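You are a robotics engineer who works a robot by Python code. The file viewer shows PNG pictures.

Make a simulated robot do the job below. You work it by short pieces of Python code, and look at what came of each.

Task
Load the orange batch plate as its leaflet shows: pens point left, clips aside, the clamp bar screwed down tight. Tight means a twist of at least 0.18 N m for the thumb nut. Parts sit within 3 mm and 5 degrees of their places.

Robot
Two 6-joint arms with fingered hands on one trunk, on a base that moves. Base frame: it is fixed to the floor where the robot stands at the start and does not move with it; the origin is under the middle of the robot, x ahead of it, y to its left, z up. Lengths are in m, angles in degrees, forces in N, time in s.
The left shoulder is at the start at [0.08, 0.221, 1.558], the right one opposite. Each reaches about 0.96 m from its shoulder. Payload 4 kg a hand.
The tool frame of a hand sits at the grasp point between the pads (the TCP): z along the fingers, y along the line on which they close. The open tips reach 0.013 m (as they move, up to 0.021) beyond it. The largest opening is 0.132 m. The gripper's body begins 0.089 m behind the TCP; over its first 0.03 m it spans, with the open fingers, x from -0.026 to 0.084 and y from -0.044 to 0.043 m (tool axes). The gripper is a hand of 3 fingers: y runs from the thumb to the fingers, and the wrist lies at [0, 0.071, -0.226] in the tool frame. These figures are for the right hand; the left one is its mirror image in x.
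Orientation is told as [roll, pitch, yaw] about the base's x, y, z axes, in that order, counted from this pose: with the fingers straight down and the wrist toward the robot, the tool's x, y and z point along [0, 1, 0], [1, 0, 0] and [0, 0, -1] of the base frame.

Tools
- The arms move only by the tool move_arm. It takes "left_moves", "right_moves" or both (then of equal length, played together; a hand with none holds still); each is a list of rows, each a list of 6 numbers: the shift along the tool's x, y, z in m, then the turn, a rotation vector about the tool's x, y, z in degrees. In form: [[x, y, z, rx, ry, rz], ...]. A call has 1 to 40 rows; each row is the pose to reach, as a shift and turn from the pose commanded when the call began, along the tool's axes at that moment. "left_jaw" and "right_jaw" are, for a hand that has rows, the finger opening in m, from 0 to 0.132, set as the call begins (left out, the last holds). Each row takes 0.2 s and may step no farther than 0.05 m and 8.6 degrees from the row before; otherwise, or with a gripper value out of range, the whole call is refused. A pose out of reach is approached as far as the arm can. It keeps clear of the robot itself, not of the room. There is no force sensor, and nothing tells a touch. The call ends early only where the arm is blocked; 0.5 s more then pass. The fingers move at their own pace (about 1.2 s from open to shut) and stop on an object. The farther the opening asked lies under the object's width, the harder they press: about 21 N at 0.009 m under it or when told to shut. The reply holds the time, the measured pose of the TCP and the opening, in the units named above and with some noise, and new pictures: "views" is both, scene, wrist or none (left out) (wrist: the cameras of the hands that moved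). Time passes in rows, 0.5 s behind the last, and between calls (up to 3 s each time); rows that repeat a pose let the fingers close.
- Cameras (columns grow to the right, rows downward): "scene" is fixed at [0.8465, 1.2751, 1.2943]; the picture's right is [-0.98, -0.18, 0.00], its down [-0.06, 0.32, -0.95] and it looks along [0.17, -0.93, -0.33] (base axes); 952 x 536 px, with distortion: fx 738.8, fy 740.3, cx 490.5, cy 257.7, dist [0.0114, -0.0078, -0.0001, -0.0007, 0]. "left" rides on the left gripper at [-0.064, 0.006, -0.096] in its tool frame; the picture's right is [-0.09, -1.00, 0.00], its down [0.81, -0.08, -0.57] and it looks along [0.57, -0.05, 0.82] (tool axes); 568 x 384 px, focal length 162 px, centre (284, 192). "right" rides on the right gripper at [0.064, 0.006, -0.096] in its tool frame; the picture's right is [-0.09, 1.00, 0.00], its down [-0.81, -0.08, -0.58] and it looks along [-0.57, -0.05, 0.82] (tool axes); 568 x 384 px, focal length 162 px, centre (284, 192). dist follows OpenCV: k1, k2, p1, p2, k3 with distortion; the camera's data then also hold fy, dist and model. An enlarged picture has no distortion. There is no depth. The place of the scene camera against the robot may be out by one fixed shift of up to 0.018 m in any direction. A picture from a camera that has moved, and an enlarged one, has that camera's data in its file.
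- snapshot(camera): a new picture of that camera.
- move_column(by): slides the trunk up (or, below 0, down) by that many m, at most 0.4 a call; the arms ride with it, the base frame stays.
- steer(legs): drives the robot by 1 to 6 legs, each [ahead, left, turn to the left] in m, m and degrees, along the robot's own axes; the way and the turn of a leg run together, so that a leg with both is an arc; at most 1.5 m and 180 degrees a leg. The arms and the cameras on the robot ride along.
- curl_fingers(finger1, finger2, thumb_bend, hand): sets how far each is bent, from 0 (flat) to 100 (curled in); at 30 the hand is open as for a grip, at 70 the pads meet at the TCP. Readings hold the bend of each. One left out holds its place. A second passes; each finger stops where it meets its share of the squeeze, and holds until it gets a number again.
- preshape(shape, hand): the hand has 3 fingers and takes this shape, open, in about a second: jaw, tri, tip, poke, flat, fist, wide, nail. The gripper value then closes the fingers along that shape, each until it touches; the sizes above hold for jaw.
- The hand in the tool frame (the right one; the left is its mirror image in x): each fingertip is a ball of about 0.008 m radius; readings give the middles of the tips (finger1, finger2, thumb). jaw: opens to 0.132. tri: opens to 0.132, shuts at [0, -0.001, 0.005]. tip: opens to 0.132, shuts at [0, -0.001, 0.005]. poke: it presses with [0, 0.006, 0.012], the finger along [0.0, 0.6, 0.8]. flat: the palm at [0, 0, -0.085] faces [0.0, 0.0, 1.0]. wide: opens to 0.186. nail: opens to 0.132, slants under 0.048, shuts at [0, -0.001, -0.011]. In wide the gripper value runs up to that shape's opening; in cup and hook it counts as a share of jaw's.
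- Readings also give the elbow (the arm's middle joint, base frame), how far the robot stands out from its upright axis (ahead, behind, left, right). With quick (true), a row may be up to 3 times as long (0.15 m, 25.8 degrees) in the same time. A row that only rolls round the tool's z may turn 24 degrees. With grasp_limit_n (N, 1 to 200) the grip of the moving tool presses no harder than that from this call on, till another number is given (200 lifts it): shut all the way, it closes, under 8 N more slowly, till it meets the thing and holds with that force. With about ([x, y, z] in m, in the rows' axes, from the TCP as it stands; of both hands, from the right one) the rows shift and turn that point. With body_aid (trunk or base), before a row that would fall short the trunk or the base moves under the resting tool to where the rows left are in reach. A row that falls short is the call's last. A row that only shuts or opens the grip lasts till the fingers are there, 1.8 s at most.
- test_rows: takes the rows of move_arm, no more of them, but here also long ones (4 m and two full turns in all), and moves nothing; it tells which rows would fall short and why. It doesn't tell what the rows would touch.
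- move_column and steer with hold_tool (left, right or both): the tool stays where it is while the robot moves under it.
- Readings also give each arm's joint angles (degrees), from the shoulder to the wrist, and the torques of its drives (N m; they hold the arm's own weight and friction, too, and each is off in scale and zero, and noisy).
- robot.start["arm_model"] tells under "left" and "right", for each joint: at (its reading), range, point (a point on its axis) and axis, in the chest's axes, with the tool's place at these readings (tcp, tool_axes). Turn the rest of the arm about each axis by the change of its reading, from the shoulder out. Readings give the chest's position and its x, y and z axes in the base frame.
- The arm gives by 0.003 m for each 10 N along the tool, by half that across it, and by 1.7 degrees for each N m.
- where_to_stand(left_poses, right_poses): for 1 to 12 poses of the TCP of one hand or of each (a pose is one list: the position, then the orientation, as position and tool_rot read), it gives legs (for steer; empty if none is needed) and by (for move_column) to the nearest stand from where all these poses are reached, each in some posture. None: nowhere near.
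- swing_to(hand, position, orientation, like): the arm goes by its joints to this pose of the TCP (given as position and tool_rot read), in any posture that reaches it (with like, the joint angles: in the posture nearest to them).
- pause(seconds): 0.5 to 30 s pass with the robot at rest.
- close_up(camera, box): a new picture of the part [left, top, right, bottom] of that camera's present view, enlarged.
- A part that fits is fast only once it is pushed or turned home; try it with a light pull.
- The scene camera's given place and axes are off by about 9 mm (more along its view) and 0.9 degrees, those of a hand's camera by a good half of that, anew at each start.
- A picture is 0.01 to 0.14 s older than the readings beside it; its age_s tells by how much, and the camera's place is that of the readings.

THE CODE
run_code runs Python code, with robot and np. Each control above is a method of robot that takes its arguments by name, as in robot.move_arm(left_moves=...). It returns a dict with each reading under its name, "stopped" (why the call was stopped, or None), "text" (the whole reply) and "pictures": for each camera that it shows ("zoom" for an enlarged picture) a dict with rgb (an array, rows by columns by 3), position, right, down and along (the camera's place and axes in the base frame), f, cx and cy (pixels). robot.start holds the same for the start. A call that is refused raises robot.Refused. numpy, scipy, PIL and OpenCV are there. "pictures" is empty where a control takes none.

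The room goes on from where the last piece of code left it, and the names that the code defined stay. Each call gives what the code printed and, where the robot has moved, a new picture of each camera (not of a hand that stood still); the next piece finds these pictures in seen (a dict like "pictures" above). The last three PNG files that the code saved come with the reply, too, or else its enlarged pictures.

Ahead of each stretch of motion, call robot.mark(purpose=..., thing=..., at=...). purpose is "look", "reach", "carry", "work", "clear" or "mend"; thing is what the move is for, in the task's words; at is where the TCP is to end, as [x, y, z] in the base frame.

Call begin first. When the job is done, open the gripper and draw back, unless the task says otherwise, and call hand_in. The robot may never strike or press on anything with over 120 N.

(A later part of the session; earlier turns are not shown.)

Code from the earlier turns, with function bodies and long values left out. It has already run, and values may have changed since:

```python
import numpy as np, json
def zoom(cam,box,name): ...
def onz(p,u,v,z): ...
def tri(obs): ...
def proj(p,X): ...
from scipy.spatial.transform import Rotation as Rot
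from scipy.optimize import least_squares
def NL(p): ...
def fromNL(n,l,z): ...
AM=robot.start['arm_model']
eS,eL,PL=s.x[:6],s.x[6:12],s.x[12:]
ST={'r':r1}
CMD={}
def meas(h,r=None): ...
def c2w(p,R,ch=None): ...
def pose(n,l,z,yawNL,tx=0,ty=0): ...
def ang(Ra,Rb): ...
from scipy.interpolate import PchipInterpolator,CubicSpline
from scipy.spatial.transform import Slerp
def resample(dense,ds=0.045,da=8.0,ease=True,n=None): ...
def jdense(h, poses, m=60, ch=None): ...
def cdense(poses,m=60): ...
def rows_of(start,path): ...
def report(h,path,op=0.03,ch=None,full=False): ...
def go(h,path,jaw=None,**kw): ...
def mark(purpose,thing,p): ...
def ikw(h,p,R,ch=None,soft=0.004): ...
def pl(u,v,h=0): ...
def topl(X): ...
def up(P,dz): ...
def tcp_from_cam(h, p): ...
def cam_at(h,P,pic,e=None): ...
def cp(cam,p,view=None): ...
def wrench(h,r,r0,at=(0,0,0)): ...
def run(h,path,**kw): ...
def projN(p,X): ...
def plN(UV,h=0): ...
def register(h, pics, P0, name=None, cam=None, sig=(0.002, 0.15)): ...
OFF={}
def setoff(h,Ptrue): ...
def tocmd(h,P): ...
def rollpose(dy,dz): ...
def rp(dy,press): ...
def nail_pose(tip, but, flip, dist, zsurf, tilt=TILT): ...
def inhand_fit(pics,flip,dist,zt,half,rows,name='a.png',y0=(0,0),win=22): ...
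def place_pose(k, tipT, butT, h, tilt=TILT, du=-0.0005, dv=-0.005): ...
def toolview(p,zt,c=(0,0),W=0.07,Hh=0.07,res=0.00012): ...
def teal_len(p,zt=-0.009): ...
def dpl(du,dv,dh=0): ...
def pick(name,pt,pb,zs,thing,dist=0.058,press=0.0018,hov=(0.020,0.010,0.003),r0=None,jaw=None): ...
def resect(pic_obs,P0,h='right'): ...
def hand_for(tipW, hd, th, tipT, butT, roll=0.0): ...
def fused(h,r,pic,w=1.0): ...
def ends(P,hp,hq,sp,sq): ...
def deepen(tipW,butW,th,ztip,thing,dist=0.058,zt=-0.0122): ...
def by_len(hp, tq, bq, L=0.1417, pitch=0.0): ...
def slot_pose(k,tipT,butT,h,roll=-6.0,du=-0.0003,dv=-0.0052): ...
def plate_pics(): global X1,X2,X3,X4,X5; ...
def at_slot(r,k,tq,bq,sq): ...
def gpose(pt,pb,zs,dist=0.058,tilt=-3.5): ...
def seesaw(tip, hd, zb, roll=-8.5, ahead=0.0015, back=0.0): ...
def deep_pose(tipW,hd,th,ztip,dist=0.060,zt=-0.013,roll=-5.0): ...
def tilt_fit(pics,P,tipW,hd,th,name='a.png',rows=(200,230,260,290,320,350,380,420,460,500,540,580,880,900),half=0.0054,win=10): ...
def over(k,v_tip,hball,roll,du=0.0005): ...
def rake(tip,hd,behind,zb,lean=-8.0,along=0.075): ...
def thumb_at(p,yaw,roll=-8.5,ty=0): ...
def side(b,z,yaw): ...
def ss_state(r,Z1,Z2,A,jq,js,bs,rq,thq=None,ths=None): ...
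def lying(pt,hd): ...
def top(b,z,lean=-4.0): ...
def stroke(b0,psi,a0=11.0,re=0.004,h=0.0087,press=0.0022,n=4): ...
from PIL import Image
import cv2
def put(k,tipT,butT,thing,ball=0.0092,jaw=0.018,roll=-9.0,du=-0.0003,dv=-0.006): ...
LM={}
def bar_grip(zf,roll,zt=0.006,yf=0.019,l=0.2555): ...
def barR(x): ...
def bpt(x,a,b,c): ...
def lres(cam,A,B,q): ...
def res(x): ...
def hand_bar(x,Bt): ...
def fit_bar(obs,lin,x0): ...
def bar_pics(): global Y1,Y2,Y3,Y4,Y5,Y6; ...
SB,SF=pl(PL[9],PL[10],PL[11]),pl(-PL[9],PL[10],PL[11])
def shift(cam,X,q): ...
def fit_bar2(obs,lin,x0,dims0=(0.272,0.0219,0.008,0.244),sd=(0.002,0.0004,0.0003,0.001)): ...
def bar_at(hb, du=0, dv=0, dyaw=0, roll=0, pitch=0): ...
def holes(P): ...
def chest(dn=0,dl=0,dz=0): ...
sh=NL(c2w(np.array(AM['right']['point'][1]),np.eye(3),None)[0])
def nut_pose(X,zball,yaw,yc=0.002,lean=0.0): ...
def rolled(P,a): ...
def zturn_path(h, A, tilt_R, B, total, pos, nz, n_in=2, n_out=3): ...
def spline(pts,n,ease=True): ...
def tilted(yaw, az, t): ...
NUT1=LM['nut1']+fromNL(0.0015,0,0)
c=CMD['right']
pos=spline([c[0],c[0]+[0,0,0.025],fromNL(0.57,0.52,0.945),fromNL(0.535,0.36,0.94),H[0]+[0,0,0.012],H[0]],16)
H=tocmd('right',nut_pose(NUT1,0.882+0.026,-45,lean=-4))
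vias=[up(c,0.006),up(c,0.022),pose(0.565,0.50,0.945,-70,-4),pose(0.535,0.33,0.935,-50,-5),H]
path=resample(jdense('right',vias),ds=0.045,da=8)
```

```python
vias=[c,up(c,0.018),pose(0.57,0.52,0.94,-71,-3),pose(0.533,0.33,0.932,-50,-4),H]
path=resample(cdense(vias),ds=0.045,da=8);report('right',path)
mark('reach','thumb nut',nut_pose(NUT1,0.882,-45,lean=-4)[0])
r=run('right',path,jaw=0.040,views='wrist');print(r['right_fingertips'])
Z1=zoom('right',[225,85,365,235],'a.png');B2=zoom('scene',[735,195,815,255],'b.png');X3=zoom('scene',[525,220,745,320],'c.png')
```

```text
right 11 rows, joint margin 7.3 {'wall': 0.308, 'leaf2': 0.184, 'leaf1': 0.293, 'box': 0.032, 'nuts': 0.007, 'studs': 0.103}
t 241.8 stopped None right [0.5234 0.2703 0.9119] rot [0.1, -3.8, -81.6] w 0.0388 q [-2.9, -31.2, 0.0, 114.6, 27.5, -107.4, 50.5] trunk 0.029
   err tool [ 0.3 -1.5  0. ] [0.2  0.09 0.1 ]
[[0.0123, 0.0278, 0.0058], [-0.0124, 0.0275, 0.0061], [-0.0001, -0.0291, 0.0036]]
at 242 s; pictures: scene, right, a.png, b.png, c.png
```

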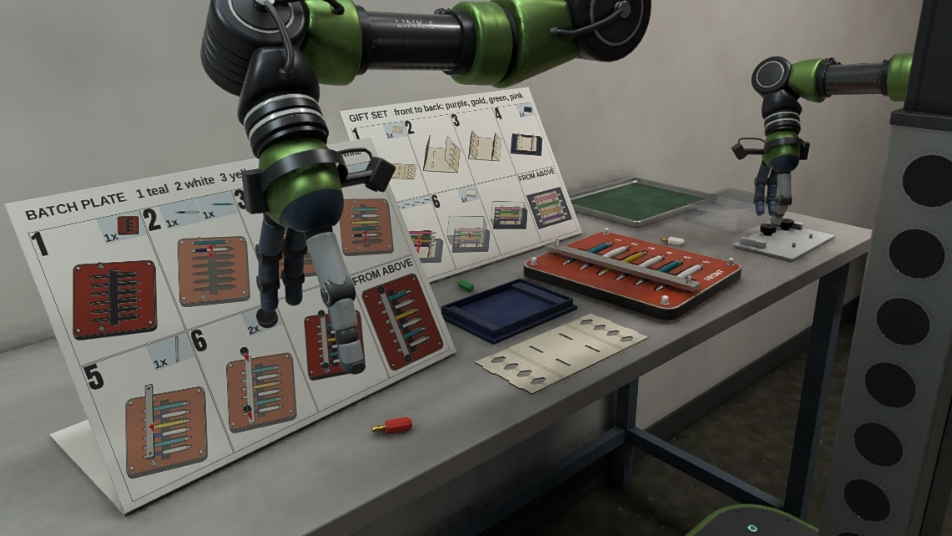

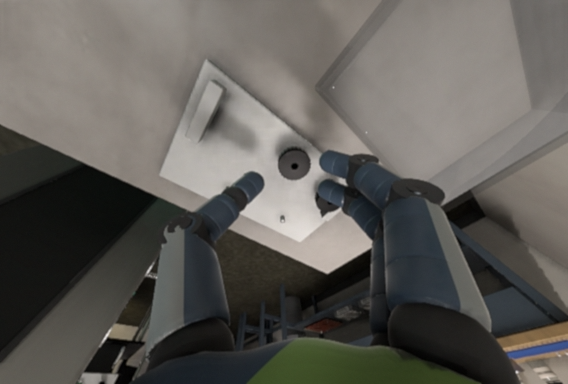

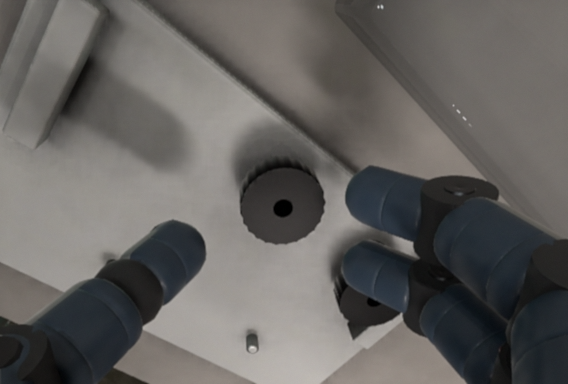

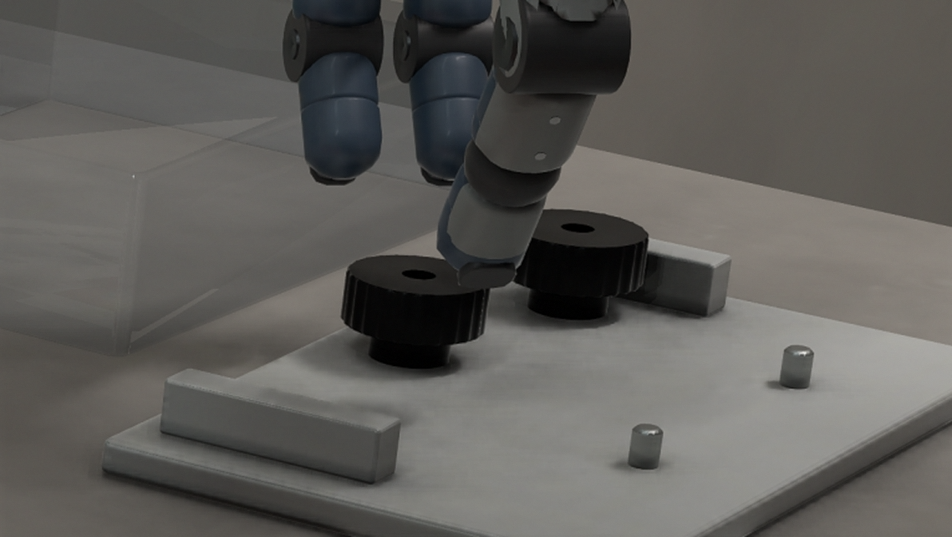

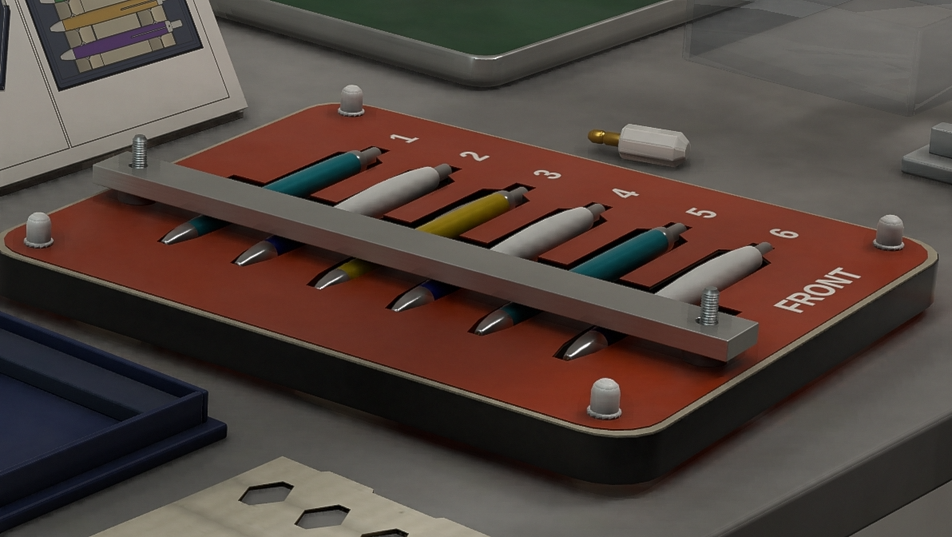

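```python
def here(r,pic): return ((meas('right',r)[0]+tcp_from_cam('right',pic)[0])/2,fused('right',r,pic)[1])
P=here(r,Z1);z1=cam_at('right',P,Z1);b2=cp('scene',B2);print(NL(P[0]),NL(P[0]-CMD['right'][0]))
X,e=tri([(z1,283,208),(b2,419,274)]);print(NL(X),e,'on z',NL(onz(z1,283,208,0.8865)),NL(onz(b2,419,274,0.8865)),'dia',np.linalg.norm(onz(z1,240,208,X[2])-onz(z1,325,204,X[2])))
NUT1=onz(z1,283,208,0.8867);setoff('right',P)
G=nut_pose(NUT1,0.8816,-45,yc=0.0012,lean=-4);Gc=tocmd('right',G);print(NL(Gc[0]-CMD['right'][0]));r0=r
r=run('right',[up(Gc,0.017),up(Gc,0.006),Gc],jaw=0.036,views='wrist');print(r['right_fingertips'],wrench('right',r,r0)[0])
Z1=zoom('right',[235,125,355,225],'a.png');B2=zoom('scene',[735,195,815,255],'b.png')
P=here(r,Z1);print([NL(P[0]+P[1]@np.array(t)) for t in r['right_fingertips']])
```

```text
[0.523  0.2709 0.9112] [-0.0012  0.0018 -0.0008]
[0.5264 0.2674 0.8862] [0.0007551115969344655, 0.0007551115969344701] on z [0.5272 0.268  0.8865] [0.5259 0.267  0.8865] dia 0.028002656821245947
[ 0.0032 -0.0017 -0.0255]
t 242.8 stopped None right [0.5269 0.2691 0.8855] rot [-0.1, -4.4, -81.4] w 0.0355 q [-3.1, -29.8, 0.0, 109.6, 26.5, -103.8, 48.9] trunk 0.029
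   err tool [ 0.9 -1.6  0.9] [-0.27 -0.03 -0.01]
[[0.0124, 0.0265, 0.0054], [-0.0122, 0.026, 0.005], [0.0003, -0.0269, 0.0044]] [ 0.1  0.3 -1.3]
[array([0.5543, 0.2595, 0.8814]), array([0.5365, 0.2425, 0.8818]), array([0.5081, 0.2887, 0.8785])]
at 243 s; pictures: scene, right, a.png, b.png
```

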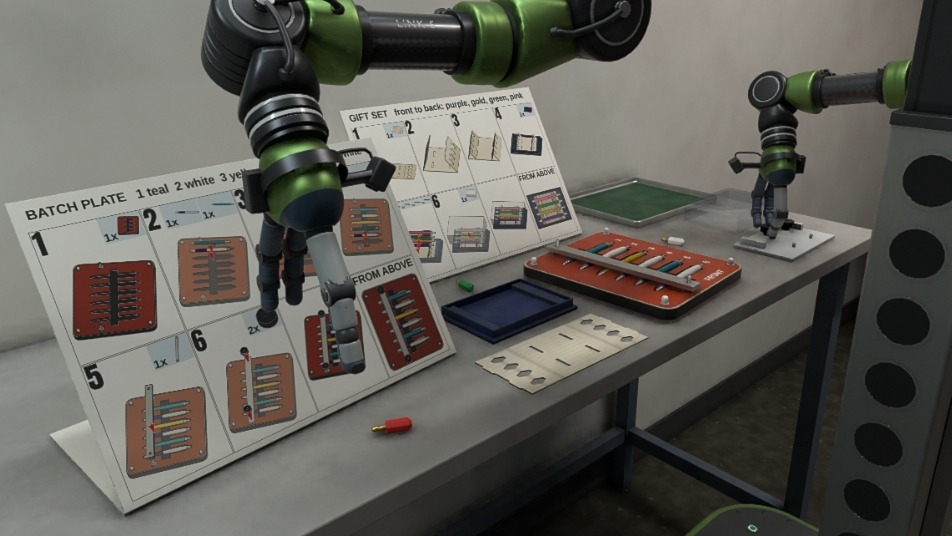

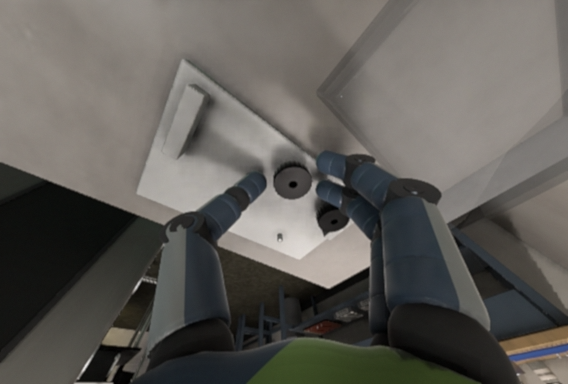

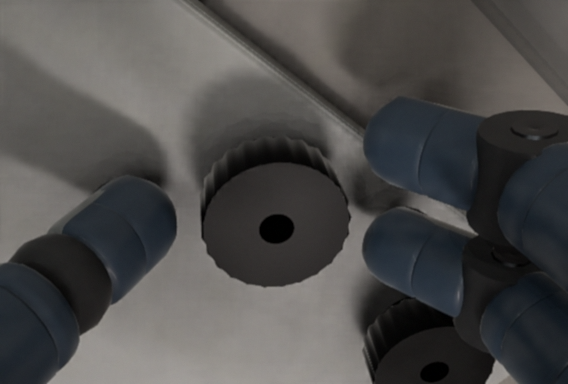

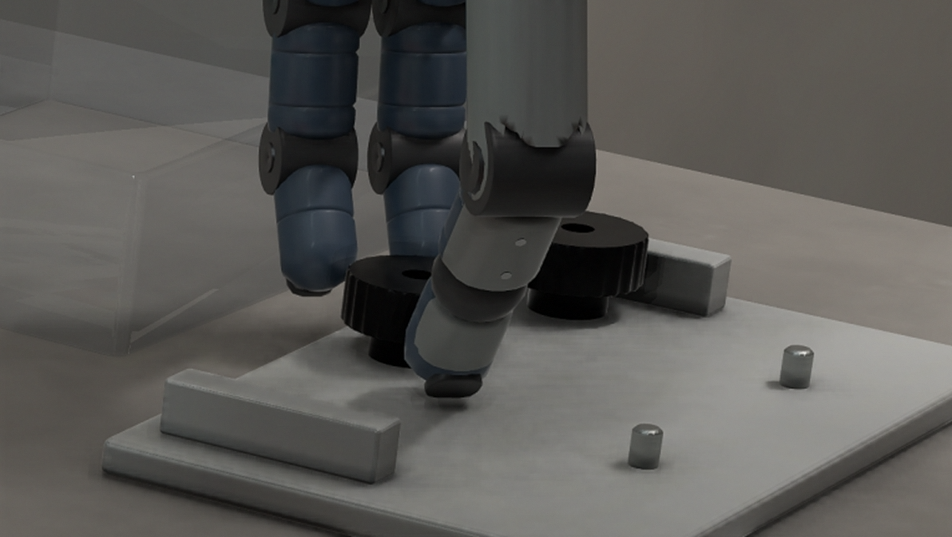

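```python
r=go('right',[up(CMD['right'],0.0003)],jaw=0.0,grasp_limit_n=12);print(r['right_fingertips'])
c=CMD['right'];mark('carry','thumb nut',SB+[0,0,0.017])
r=go('right',[up(c,0.006),up(c,0.018)],views='wrist');print(r['right_fingertips'])
Z1=zoom('right',[255,150,335,215],'a.png');B2=zoom('scene',[745,195,805,240],'b.png')
```

```text
t 244.0 stopped None right [0.5266 0.2691 0.8853] rot [-0.1, -4.4, -81.4] w 0.0202 q [-3.1, -29.8, 0.0, 109.6, 26.5, -103.8, 48.9] trunk 0.029
   err tool [ 0.7 -1.9  1.4] [-0.27 -0.03 -0.01]
[[0.0118, 0.0151, 0.0052], [-0.0121, 0.0178, 0.0048], [0.0, -0.0196, 0.0031]]
t 245.0 stopped None right [0.5262 0.2686 0.9042] rot [-0.1, -4.4, -81.4] w 0.0197 q [-3.1, -30.5, 0.0, 113.1, 26.9, -106.4, 50.2] trunk 0.029
   err tool [ 0.1 -1.7  0.5] [-0.27 -0.03 -0.01]
[[0.0116, 0.0155, 0.0055], [-0.0121, 0.0178, 0.0048], [0.0004, -0.0181, 0.0025]]
at 245 s; pictures: scene, right, a.png, b.png
```

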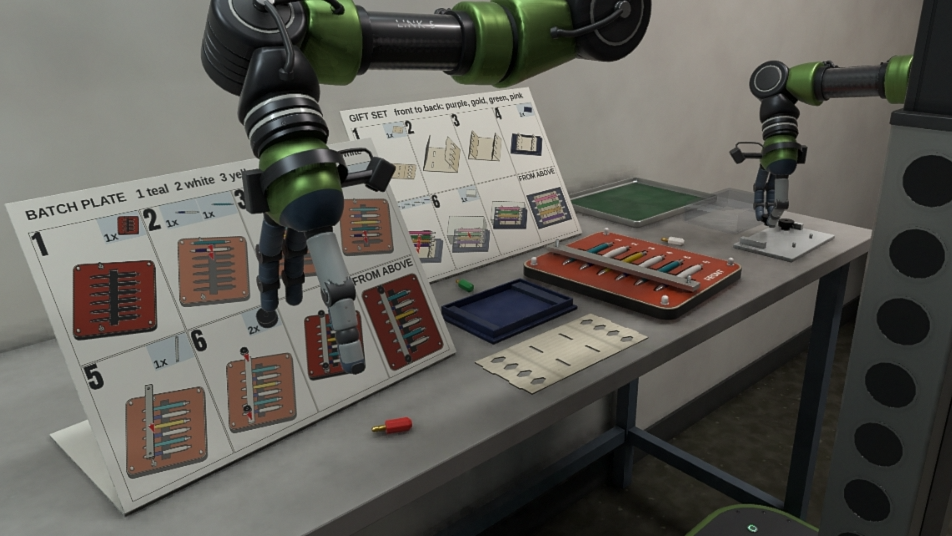

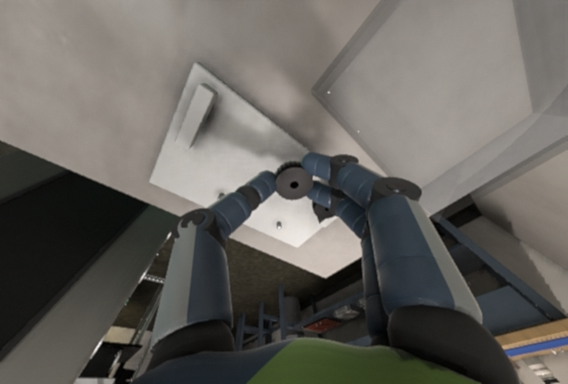

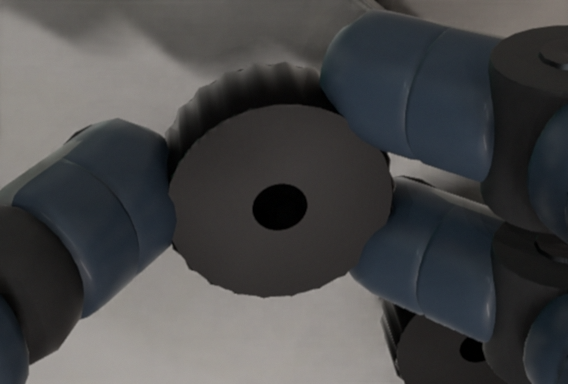

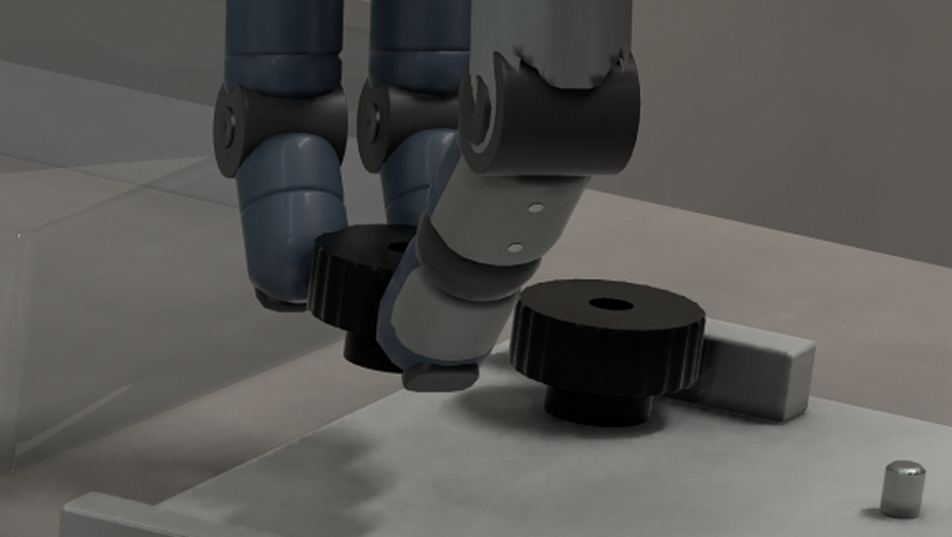

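```python
def circ(T,ax,h,R,n=90):
    e1=np.cross(ax,[1,0,0]);e1/=np.linalg.norm(e1);e2=np.cross(ax,e1);a=np.linspace(0,2*np.pi,n)
    return T-ax*h+R*(np.outer(np.cos(a),e1)+np.outer(np.sin(a),e2))
def cdist(cam,C,q):
    p=projN(cam,C)[0];A,B=p[:-1],p[1:];t=np.clip(((q-A)*(B-A)).sum(1)/((B-A)**2).sum(1),0,1);D=np.linalg.norm(A+t[:,None]*(B-A)-q,axis=1);i=D.argmin()
    ctr=p[:-1].mean(0);return D[i]*np.sign(np.linalg.norm(q-ctr)-np.linalg.norm(A[i]+t[i]*(B[i]-A[i])-ctr))
ND=dict(R=0.0138,hh=0.0115,H=0.0185,rh=0.007)
def nut_res(T,ax,obs,D=None):
    D=D or ND;o=[]
    for cam,k,qs,sg in obs:
        if k=='c': o+=list((proj(cam,T)-qs)/sg)
        else:
            C=circ(T,ax,*{'top':(0,D['R']),'low':(D['hh'],D['R']),'hub':(D['H'],D['rh'])}[k]);o+=[cdist(cam,C,np.array(q,float))/sg for q in qs]
    return np.array(o)
b2=cp('scene',B2)
o2=[(b2,'c',(611,304),1),(b2,'top',[(560,284),(600,279),(660,286),(700,305),(522,296),(560,322),(620,330),(680,328)],1),(b2,'low',[(520,370),(560,389),(600,396),(650,396),(690,386)],1),(b2,'hub',[(550,416),(580,425),(610,427),(645,420)],1)]
def f(x): return np.r_[nut_res(fromNL(x[0],x[1],0.868+x[4]),np.array([0,0,1.]),o2,dict(R=x[2],hh=x[3],H=x[4],rh=x[5]))]
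s=least_squares(f,[0.519,0.214,0.0138,0.0115,0.0185,0.007],x_scale=0.001);print(s.x,s.fun.round(1));ND=dict(R=s.x[2],hh=s.x[3],H=s.x[4],rh=s.x[5])
P=here(r,Z1);z1=cam_at('right',P,Z1)
def fit_nut(obs,T0,prior=4.0,show=()):
    axf=lambda x:Rot.from_rotvec(fromNL(-x[4],x[3],0),degrees=True).apply([0,0,1.])
    s=least_squares(lambda x:np.r_[nut_res(fromNL(*x[:3]),axf(x),obs),x[3:]/prior],np.r_[NL(T0),0,0],x_scale=[.001]*3+[1,1]);x=s.x
    print('top',x[:3].round(4),'tilt toward N,L',x[3:].round(1),'+-',np.sqrt(np.diag(np.linalg.inv(s.jac.T@s.jac)))[3:].round(1),s.fun.round(1))
    T,ax=fromNL(*x[:3]),axf(x)
    for cam,nm,k in show:
        im=cv2.resize((255*(cam['rgb']/255)**0.55).astype(np.uint8),None,fx=k,fy=k,interpolation=cv2.INTER_CUBIC)
        for h,R in ((0,ND['R']),(ND['hh'],ND['R']),(ND['H'],ND['rh'])):
            for q in projN(cam,circ(T,ax,h,R,48))[0]: cv2.circle(im,(int(q[0]*k),int(q[1]*k)),1,(0,255,0),-1)
        Image.fromarray(im).save(nm)
    return T,ax
o1=[(z1,'c',(280,207),1),(z1,'top',[(176,243),(205,275),(250,295),(295,295),(335,283),(391,190),(387,165),(300,104),(250,108),(205,133),(176,172)],1.5),(z1,'low',[(175,128),(205,88),(245,68),(290,63)],2),
 (b2,'top',[(318,238),(345,227),(385,223)],1.5),(b2,'low',[(311,315),(340,329),(372,336)],1.5),(b2,'hub',[(346,358),(370,369),(398,373)],1.5)]
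T,ax=fit_nut(o1,P[0],show=[(z1,'a.png',2),(b2,'b.png',1)]);NT=(P[1].T@(T-P[0]),P[1].T@ax);print(NT)
```

```text
[0.5184 0.2123 0.0136 0.011  0.0183 0.0073] [ 1.1  0.9 -3.2  1.4  3.2  1.1 -0.9  2.1  0.4  0.5 -2.1  1.   1.2 -0.1 -0.4  1.9 -0.1 -1.4 -0.7]
top [0.5263 0.2678 0.9057] tilt toward N,L [0.3 0.4] +- [0.6 0.5] [ 0.6 -0.4 -0.5 -1.3 -0.2  0.1  1.2 -1.5 -0.9 -0.1  0.7  0.  -0.7 -1.2 -0.2  0.   0.7 -0.2 -0.9 -0.2  0.7 -0.2 -0.6  0.7 -0.6 -0.9  0.1  0.1]
(array([-0.0004,  0.0018, -0.0018]), array([ 0.0083,  0.0732, -0.9973]))
at 245 s; pictures: a.png, b.png
```

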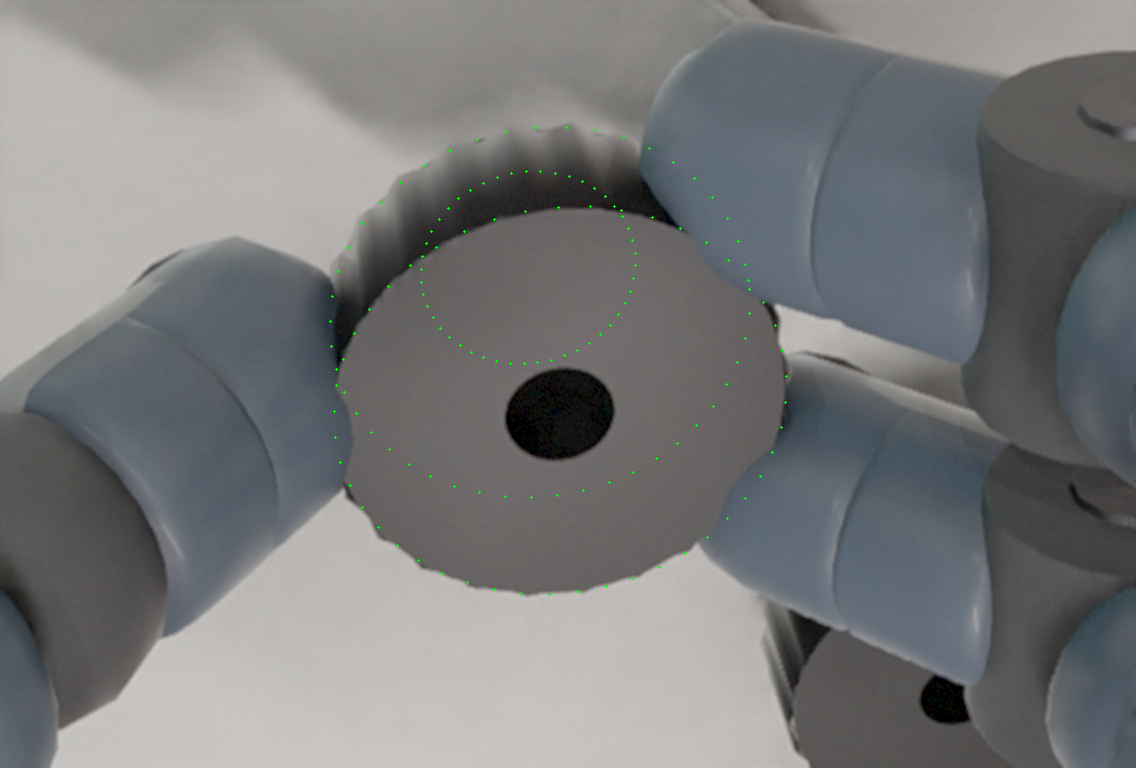

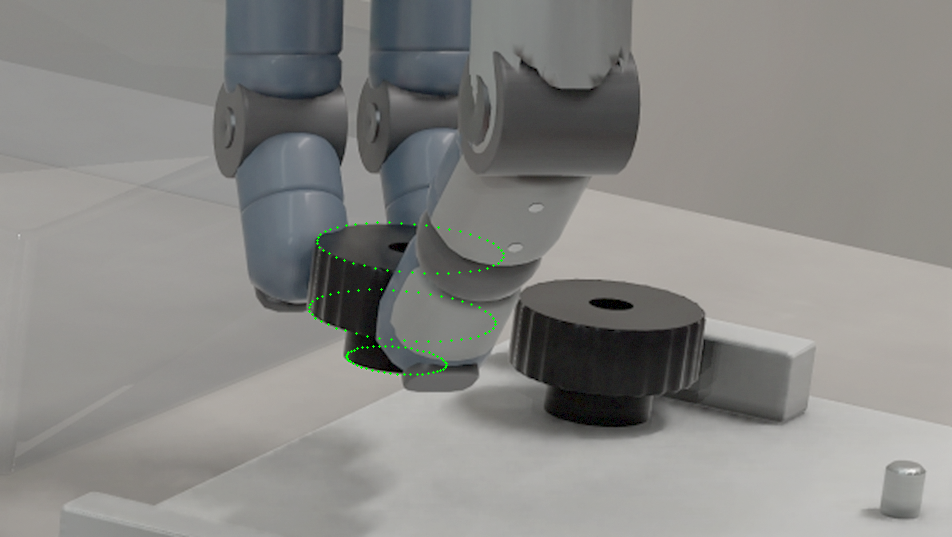

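```python
def hold_nut(X,zbot,yaw,NT):
    # hand pose that holds the nut upright, its underside at height zbot over X
    R=pose(0,0,0,yaw)[1];a=NT[1];v=np.cross(a,[0,0,-1.]);R=R@Rot.from_rotvec(v/np.linalg.norm(v)*np.arcsin(np.linalg.norm(v))).as_matrix()
    return np.r_[X[:2],zbot+ND['H']]-R@NT[0],R
c=CMD['right'];OFF['right']=(fromNL(-0.002,0.001,-0.001),np.eye(3))
H=tocmd('right',hold_nut(SB,SB[2]+0.007,12,NT));print(H[1]@NT[1],NL(H[0]))
vias=[c,pose(0.535,0.30,0.932,-44,-5),pose(0.60,0.46,0.945,-24,-8),pose(0.68,0.625,0.945,4,-6),H]
path=resample(cdense(vias),ds=0.045,da=8);report('right',path,full=True);print(robot.test_rows(right_moves=rows_of(c,path))['text'][:300])
```

```text
[ 0. -0.  1.] [0.7015 0.6588 0.9333]
[0.531 0.283 0.921] [ -0.  -5. -44.] [  -8.  -31.    0.  116.   29. -107.   55.]
[0.542 0.322 0.936] [  0.  -5. -41.] [ -19.  -28.    0.  117.   31. -106.   65.]
[0.558 0.363 0.941] [  0.  -6. -36.] [ -29.  -23.    0.  115.   32. -105.   70.]
[0.575 0.404 0.944] [  0.  -7. -31.] [ -36.  -17.    0.  111.   32. -106.   72.]
[0.593 0.445 0.945] [  0.  -8. -26.] [ -41.  -10.    0.  106.   31. -107.   72.]
[0.612 0.486 0.945] [ -0.  -8. -20.] [ -44.   -3.    0.   99.   30. -109.   70.]
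[0.63  0.527 0.945] [ -0.  -7. -13.] [ -46.    4.    0.   91.   30. -110.   66.]
[0.649 0.567 0.945] [-0. -7. -6.] [ -48.   11.    0.   81.   29. -111.   61.]
[0.67  0.607 0.945] [-0. -6.  1.] [ -50.   20.    0.   70.   27. -111.   54.]
[0.691 0.643 0.941] [ 0. -5.  8.] [ -50.   29.    0.   54.   24. -109.   45.]
[0.701 0.659 0.933] [ 0. -4. 12.] [ -51.   36.    0.   41.   23. -105.   39.]
right 11 rows, joint margin 3.9 {'wall': 0.169, 'leaf2': 0.081, 'leaf1': 0.246, 'box': 0.028, 'nuts': 0.016, 'studs': 0.015}
every row is in reach
right fingertips at the last pose, as now bent (base frame): [[0.975, 0.118, 0.93], [0.966, 0.096, 0.93], [0.939, 0.121, 0.929]]
at 245 s; pictures: scene
```

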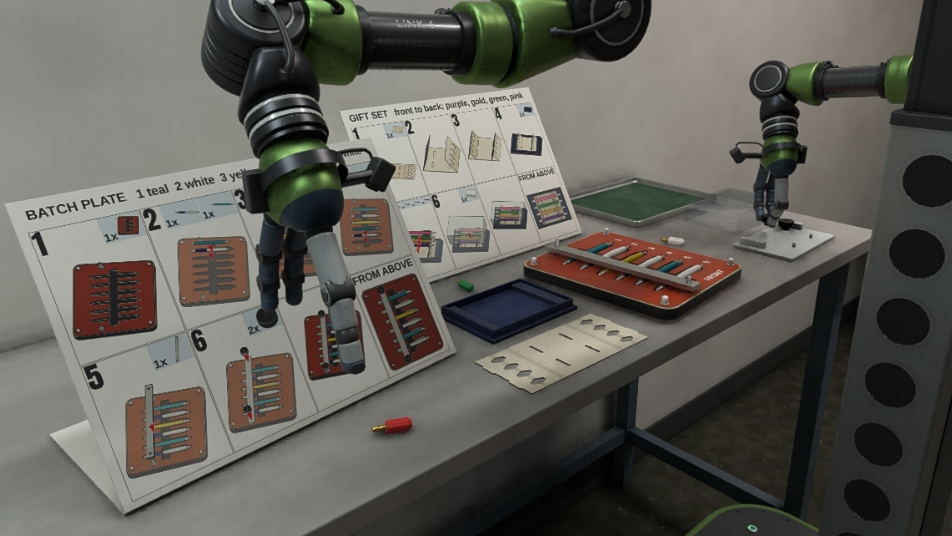

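```python
r=run('right',path,views='wrist');print(r['right_fingertips'])
def cu(cam,box): return robot.close_up(camera=cam,box=box)['pictures']['zoom']
W1=cu('right',[100,20,400,300]);W2=cu('right',[200,90,380,290])
Z1=zoom('right',[255,125,345,215],'a.png');Y2=zoom('scene',[528,212,588,262],'b.png')
P=register('right',[W1,W2],here(r,W1),name='c.png');print(NL(P[0]),NL(P[0]-CMD['right'][0]))
def nut_off(P,S_):
    b=P[0]+P[1]@(NT[0]-NT[1]*ND['H']);a=P[1]@NT[1];print('nut underside - stud top (u,v,h)',((topl(b)-topl(S_))*1e3).round(1),'tilt',np.degrees(NL(a)[:2]).round(1));return b
nut_off(P,SB)
```

```text
t 247.8 stopped None right [0.7015 0.6609 0.932 ] rot [0.5, -4.2, -24.5] w 0.0192 q [-51.0, 36.1, 0.0, 40.9, 22.6, -104.7, 39.0] trunk 0.029
   err tool [2.1 0.4 1.3] [-0.    0.02 -0.02]
[[0.0116, 0.0155, 0.0055], [-0.0121, 0.0178, 0.0048], [0.0004, -0.0181, 0.0025]]
register: n 46 inl 42 med 0.132 d mm [0.43 0.71 0.17] deg [ 0.07 -0.05  0.08]
[0.7002 0.6627 0.9319] [-0.0013  0.004  -0.0014]
nut underside - stud top (u,v,h) [1.  2.9 6.6] tilt [-0.1 -0.1]
at 248 s; pictures: scene, right, a.png, b.png, c.png
```

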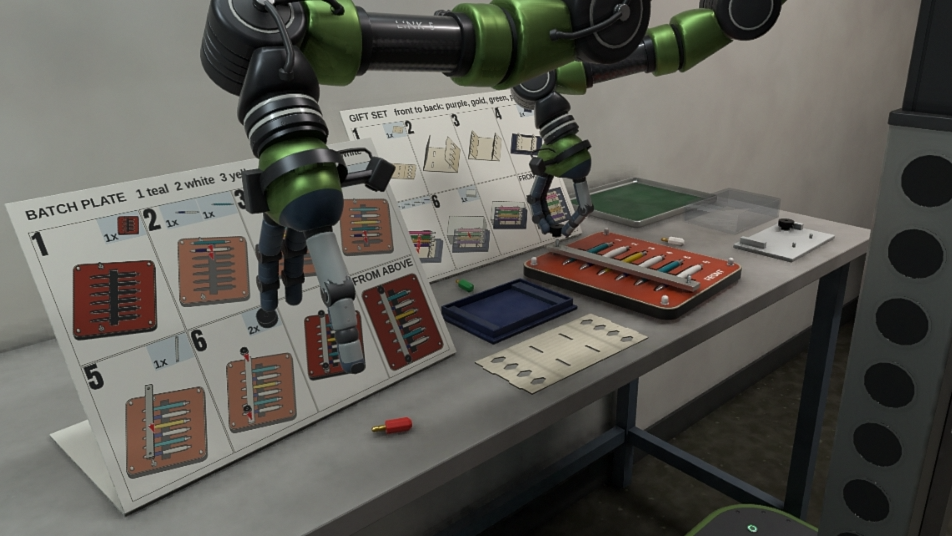

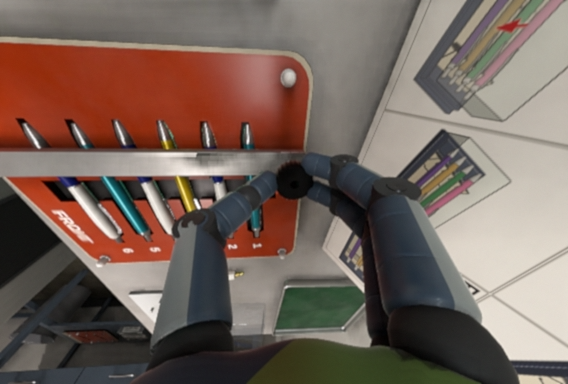

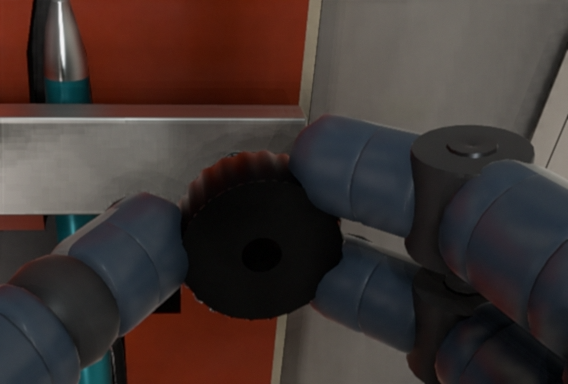

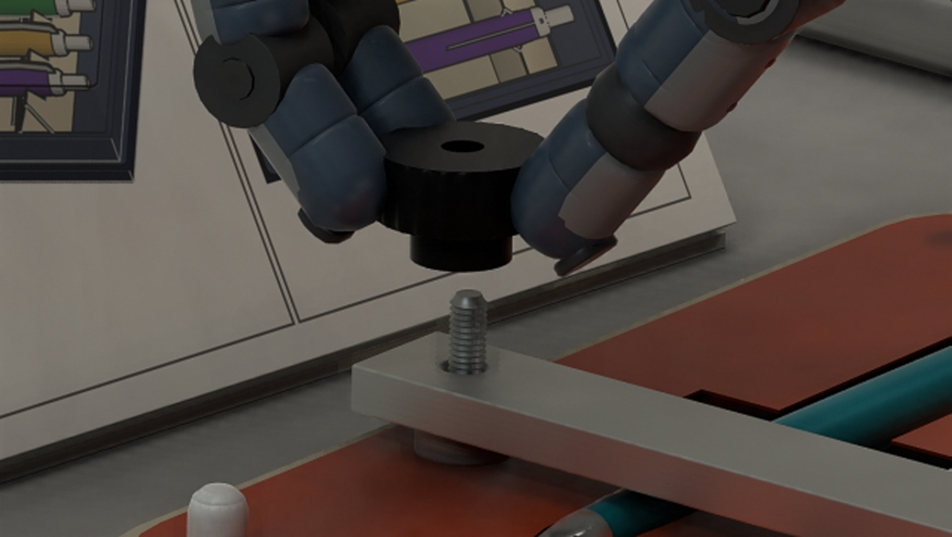

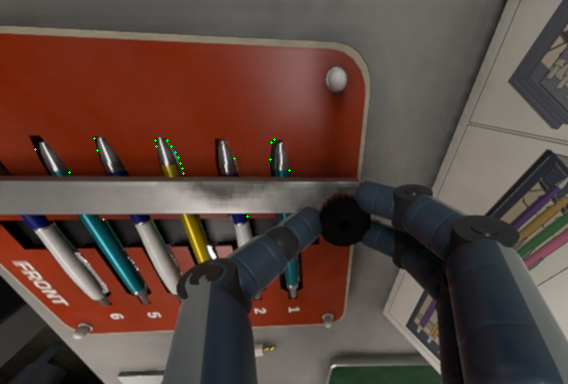

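```python
def bright(p,k=1.6):
    q=dict(p);q['rgb']=np.clip(p['rgb'].astype(np.float32)*k,0,255);return q
Ws=[cu('right',b) for b in ([10,110,150,205],[130,105,280,206],[30,170,170,264],[190,160,310,250])]
P=register('right',[bright(w) for w in Ws],here(r,Ws[0]));print(NL(P[0]),NL(P[0]-CMD['right'][0]));nut_off(P,SB)
y2=cp('scene',Y2);print(proj(y2,SB));y2s=shift(y2,SB,(468,295));z1=cam_at('right',P,Z1)
o1=[(z1,'c',(260,255),1),(z1,'top',[(190,290),(215,312),(255,319),(295,311),(342,240)],1.5),(z1,'low',[(195,178),(232,154),(270,152)],2),
 (y2s,'c',(463,146),1),(y2s,'top',[(420,126),(470,122),(520,129),(400,166),(450,172),(505,170)],1.5),(y2s,'low',[(395,230),(420,238),(500,240)],2),(y2s,'hub',[(412,261),(435,269),(462,272),(490,269),(511,261)],1.2)]
T,ax=fit_nut(o1,P[0],show=[(y2s,'b.png',1)]);print(P[1].T@(T-P[0]),P[1].T@ax,NT,((topl(T-ax*ND['H'])-topl(SB))*1e3).round(1))
zb=PL[2]+0.0053+0.0078
print('bar edges v',[(topl(onz(z1,*q,zb))*1e3).round(1) for q in [(5,117),(300,119),(5,215),(100,213),(305,122)]])
y2b=[(topl(onz(y2s,*q,zb))*1e3).round(1) for q in [(353,367),(463,366),(700,432)]];print('scene: corner, hole, edge',y2b)
```

```text
register: n 364 inl 322 med 0.135 d mm [-0.32  0.04  0.21] deg [-0.17  0.   -0.25]
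[0.7    0.6618 0.9319] [-0.0015  0.003  -0.0013]
nut underside - stud top (u,v,h) [0.7 1.9 6.7] tilt [-0.2  0.1]
[469.4632 292.8927]
top [0.7017 0.6616 0.9335] tilt toward N,L [1.5 0.1] +- [0.5 0.4] [-0.2  0.3 -1.  -0.3 -0.8  0.7  1.2 -0.1  0.9  0.7 -1.5  0.6 -0.8 -0.  -0.5  0.8  0.2  0.8 -0.6  0.4  1.2  1.8 -1.7 -1.2 -1.2  2.6  0.4  0. ]
[-0.0005  0.0017 -0.0014] [ 0.0016  0.102  -0.9948] (array([-0.0004,  0.0018, -0.0018]), array([ 0.0083,  0.0732, -0.9973])) [0.2 1.8 6.3]
bar edges v [array([75.6, 46.2, 13.1]), array([135. ,  46. ,  13.1]), array([72.6, 24.2, 13.1]), array([93. , 24.5, 13.1]), array([136.1,  45.4,  13.1])]
scene: corner, hole, edge [array([137.1,  44.3,  13.1]), array([124.5,  32.4,  13.1]), array([78.4, 32.7, 13.1])]
at 248 s; pictures: b.png
```

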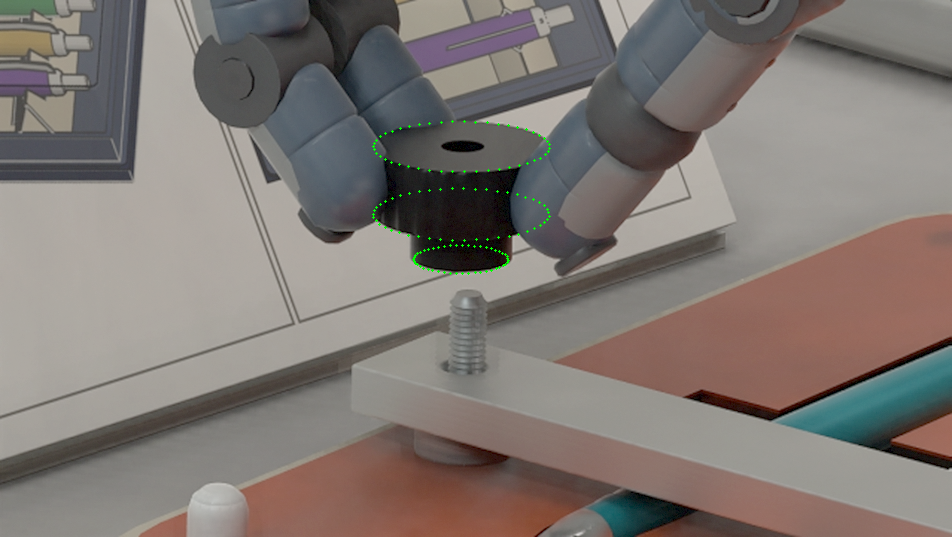

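```python
NT=(np.array([-0.00045,0.0017,-0.0016]),np.array([0.005,0.085,-0.9964]));NT=(NT[0],NT[1]/np.linalg.norm(NT[1]))
setoff('right',P)
Hn=tocmd('right',hold_nut(SB+(pl(0,-0.0003,0)-pl(0,0,0)),SB[2]+0.0008,12,NT));print(NL(Hn[0]-CMD['right'][0])*1e3);r0=r
r=run('right',[up(Hn,0.003),Hn],views='wrist');print(wrench('right',r,r0)[0])
def back_look(boxes=([10,110,150,205],[130,105,280,206],[30,170,170,264],[190,160,310,250])):
    global Ws,Z1,Y2,P
    Ws=[cu('right',b) for b in boxes]
    P=register('right',[bright(w) for w in Ws],here(ST['r'],Ws[0]));print(NL(P[0]),NL(P[0]-CMD['right'][0]));nut_off(P,SB)
    Z1=zoom('right',[255,125,345,215],'a.png');Y2=zoom('scene',[528,212,588,262],'b.png')
back_look()
```

```text
[-0.4407 -2.1958 -5.6998]
t 249.3 stopped None right [0.6998 0.6581 0.929 ] rot [0.5, -4.6, -24.6] w 0.0205 q [-51.0, 35.0, 0.0, 42.1, 22.4, -104.5, 38.8] trunk 0.029
   err tool [ 1.8 -0.8 -1.5] [0.13 0.02 0.3 ]
[0.1 0.5 0.2]
register: n 360 inl 307 med 0.134 d mm [-0.47  0.38 -1.11] deg [-0.02 -0.01 -0.08]
[0.6989 0.6583 0.9276] [-0.0021  0.0018  0.    ]
nut underside - stud top (u,v,h) [-0.8 -1.4  2.2] tilt [ 0.2 -0.1]
at 249 s; pictures: scene, right, a.png, b.png
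```

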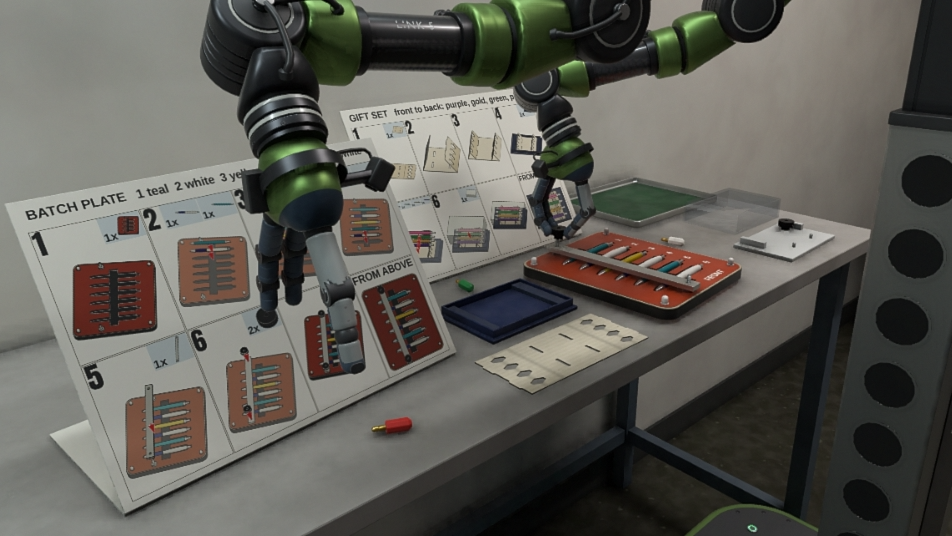

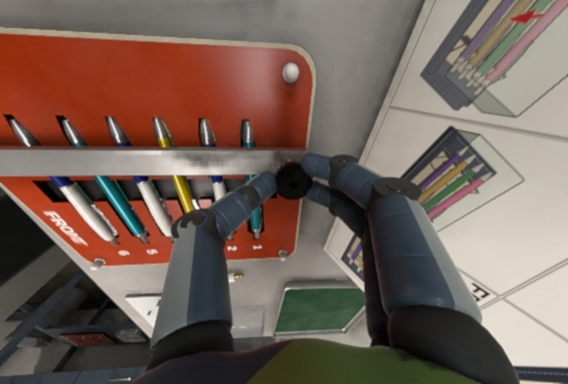

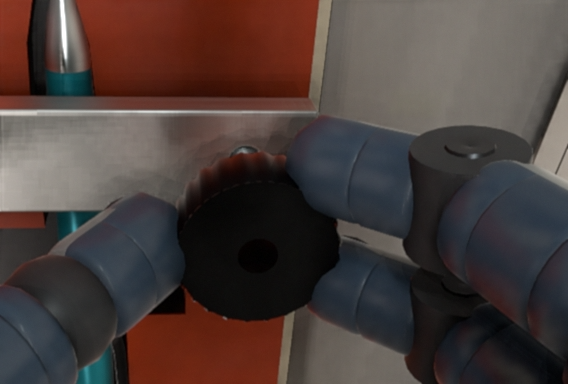

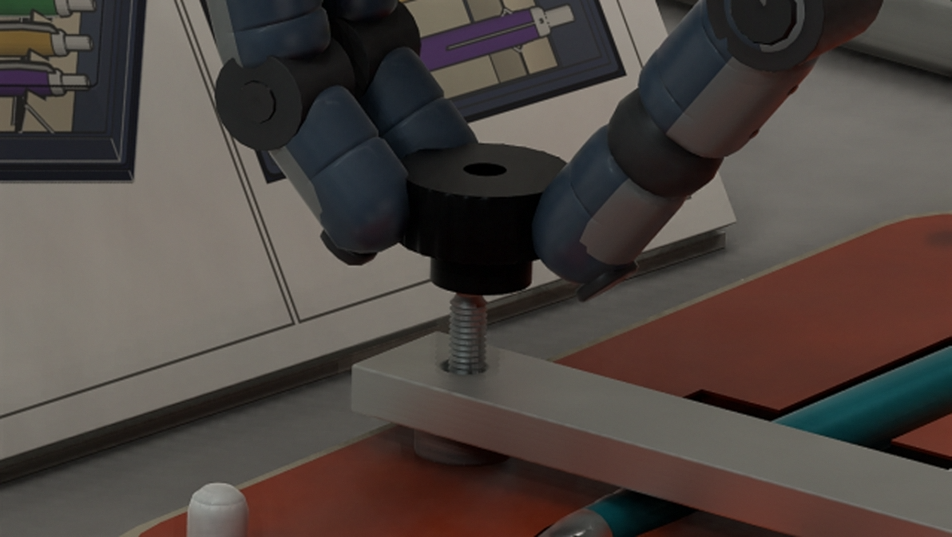

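```python
c=CMD['right'];dP=lambda u,v,h:pl(u,v,h)-pl(0,0,0)
r=run('right',[(c[0]+dP(0.0010,0.0014,-0.0012),c[1])],views='wrist');print(wrench('right',r,r0)[0]);back_look()
```

```text
t 249.9 stopped None right [0.7009 0.6592 0.9276] rot [0.5, -4.6, -24.6] w 0.0205 q [-50.9, 35.6, 0.0, 40.9, 22.3, -103.9, 38.6] trunk 0.029
   err tool [ 1.3 -0.7 -1.3] [0.13 0.02 0.3 ]
[-0.2  0.1 -0.3]
register: n 342 inl 290 med 0.134 d mm [-0.15  0.52  0.11] deg [ 0.02 -0.07 -0.09]
[0.7001 0.6597 0.927 ] [-0.0018  0.0017  0.0007]
nut underside - stud top (u,v,h) [ 0.5 -0.1  1.6] tilt [ 0.1 -0.2]
at 250 s; pictures: scene, a.png, b.png
```

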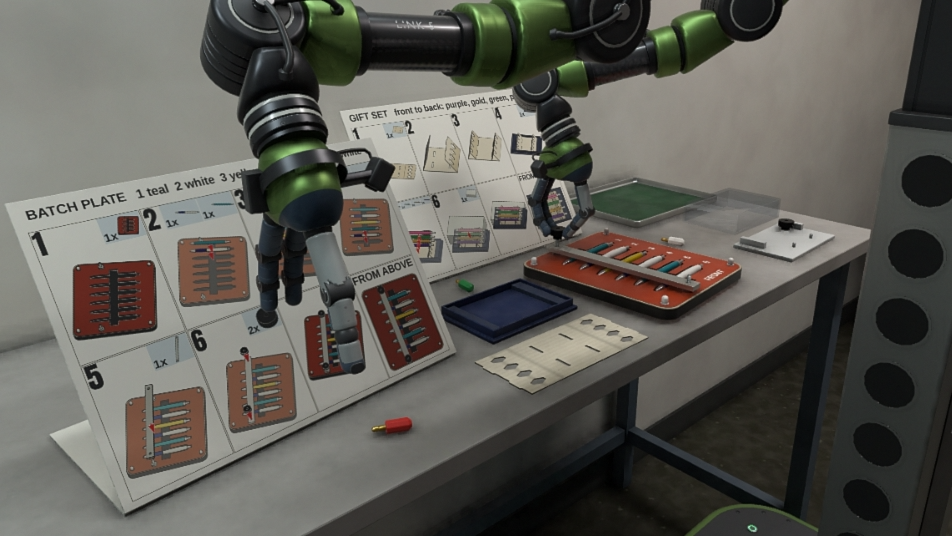

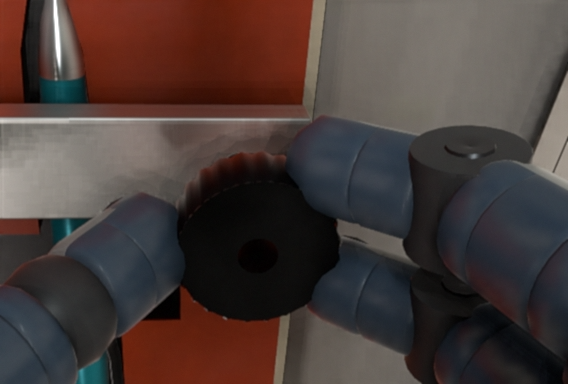

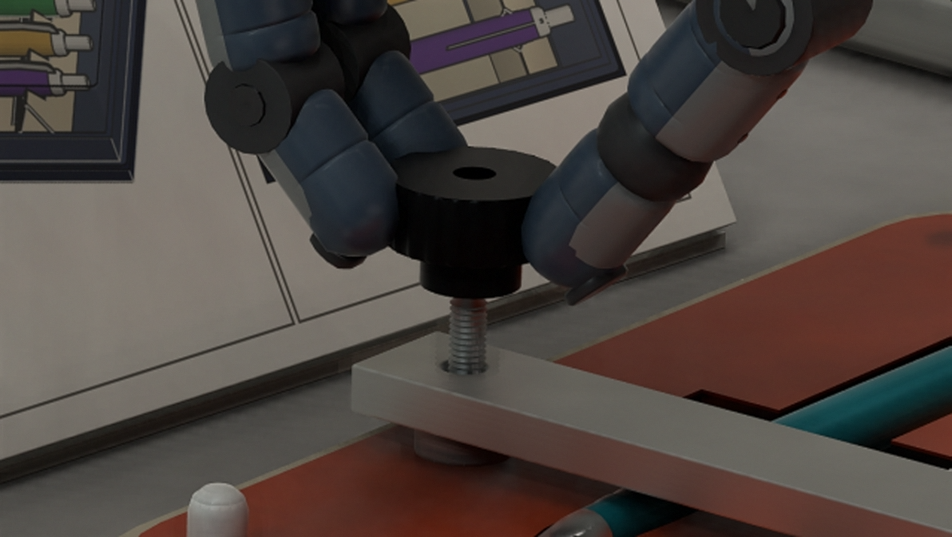

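```python
c=CMD['right'];r0=r;mark('work','thumb nut',SB+[0,0,0.012])
r=run('right',[(c[0]+dP(0.0001,0.0001,-0.0025),c[1]),(c[0]+dP(0.0002,0.0002,-0.005),c[1])],views='wrist');print(wrench('right',r,r0)[0],r['right_fingertips']);back_look()
```

```text
t 250.9 stopped None right [0.7008 0.6598 0.9216] rot [0.5, -4.6, -24.6] w 0.0205 q [-51.0, 36.2, 0.0, 39.0, 22.2, -102.6, 38.0] trunk 0.029
   err tool [ 1.7 -0.9 -0.3] [0.13 0.02 0.3 ]
[0.2 0.1 0.1] [[0.0123, 0.0151, 0.0047], [-0.0121, 0.0178, 0.0048], [0.0004, -0.0181, 0.0025]]
register: n 328 inl 279 med 0.123 d mm [-1.06  0.13  0.45] deg [ 0.01 -0.05 -0.11]
[0.6999 0.6595 0.922 ] [-0.0022  0.0013  0.0006]
nut underside - stud top (u,v,h) [ 0.3 -0.3 -3.5] tilt [ 0.2 -0.2]
at 251 s; pictures: scene, right, a.png, b.png
```

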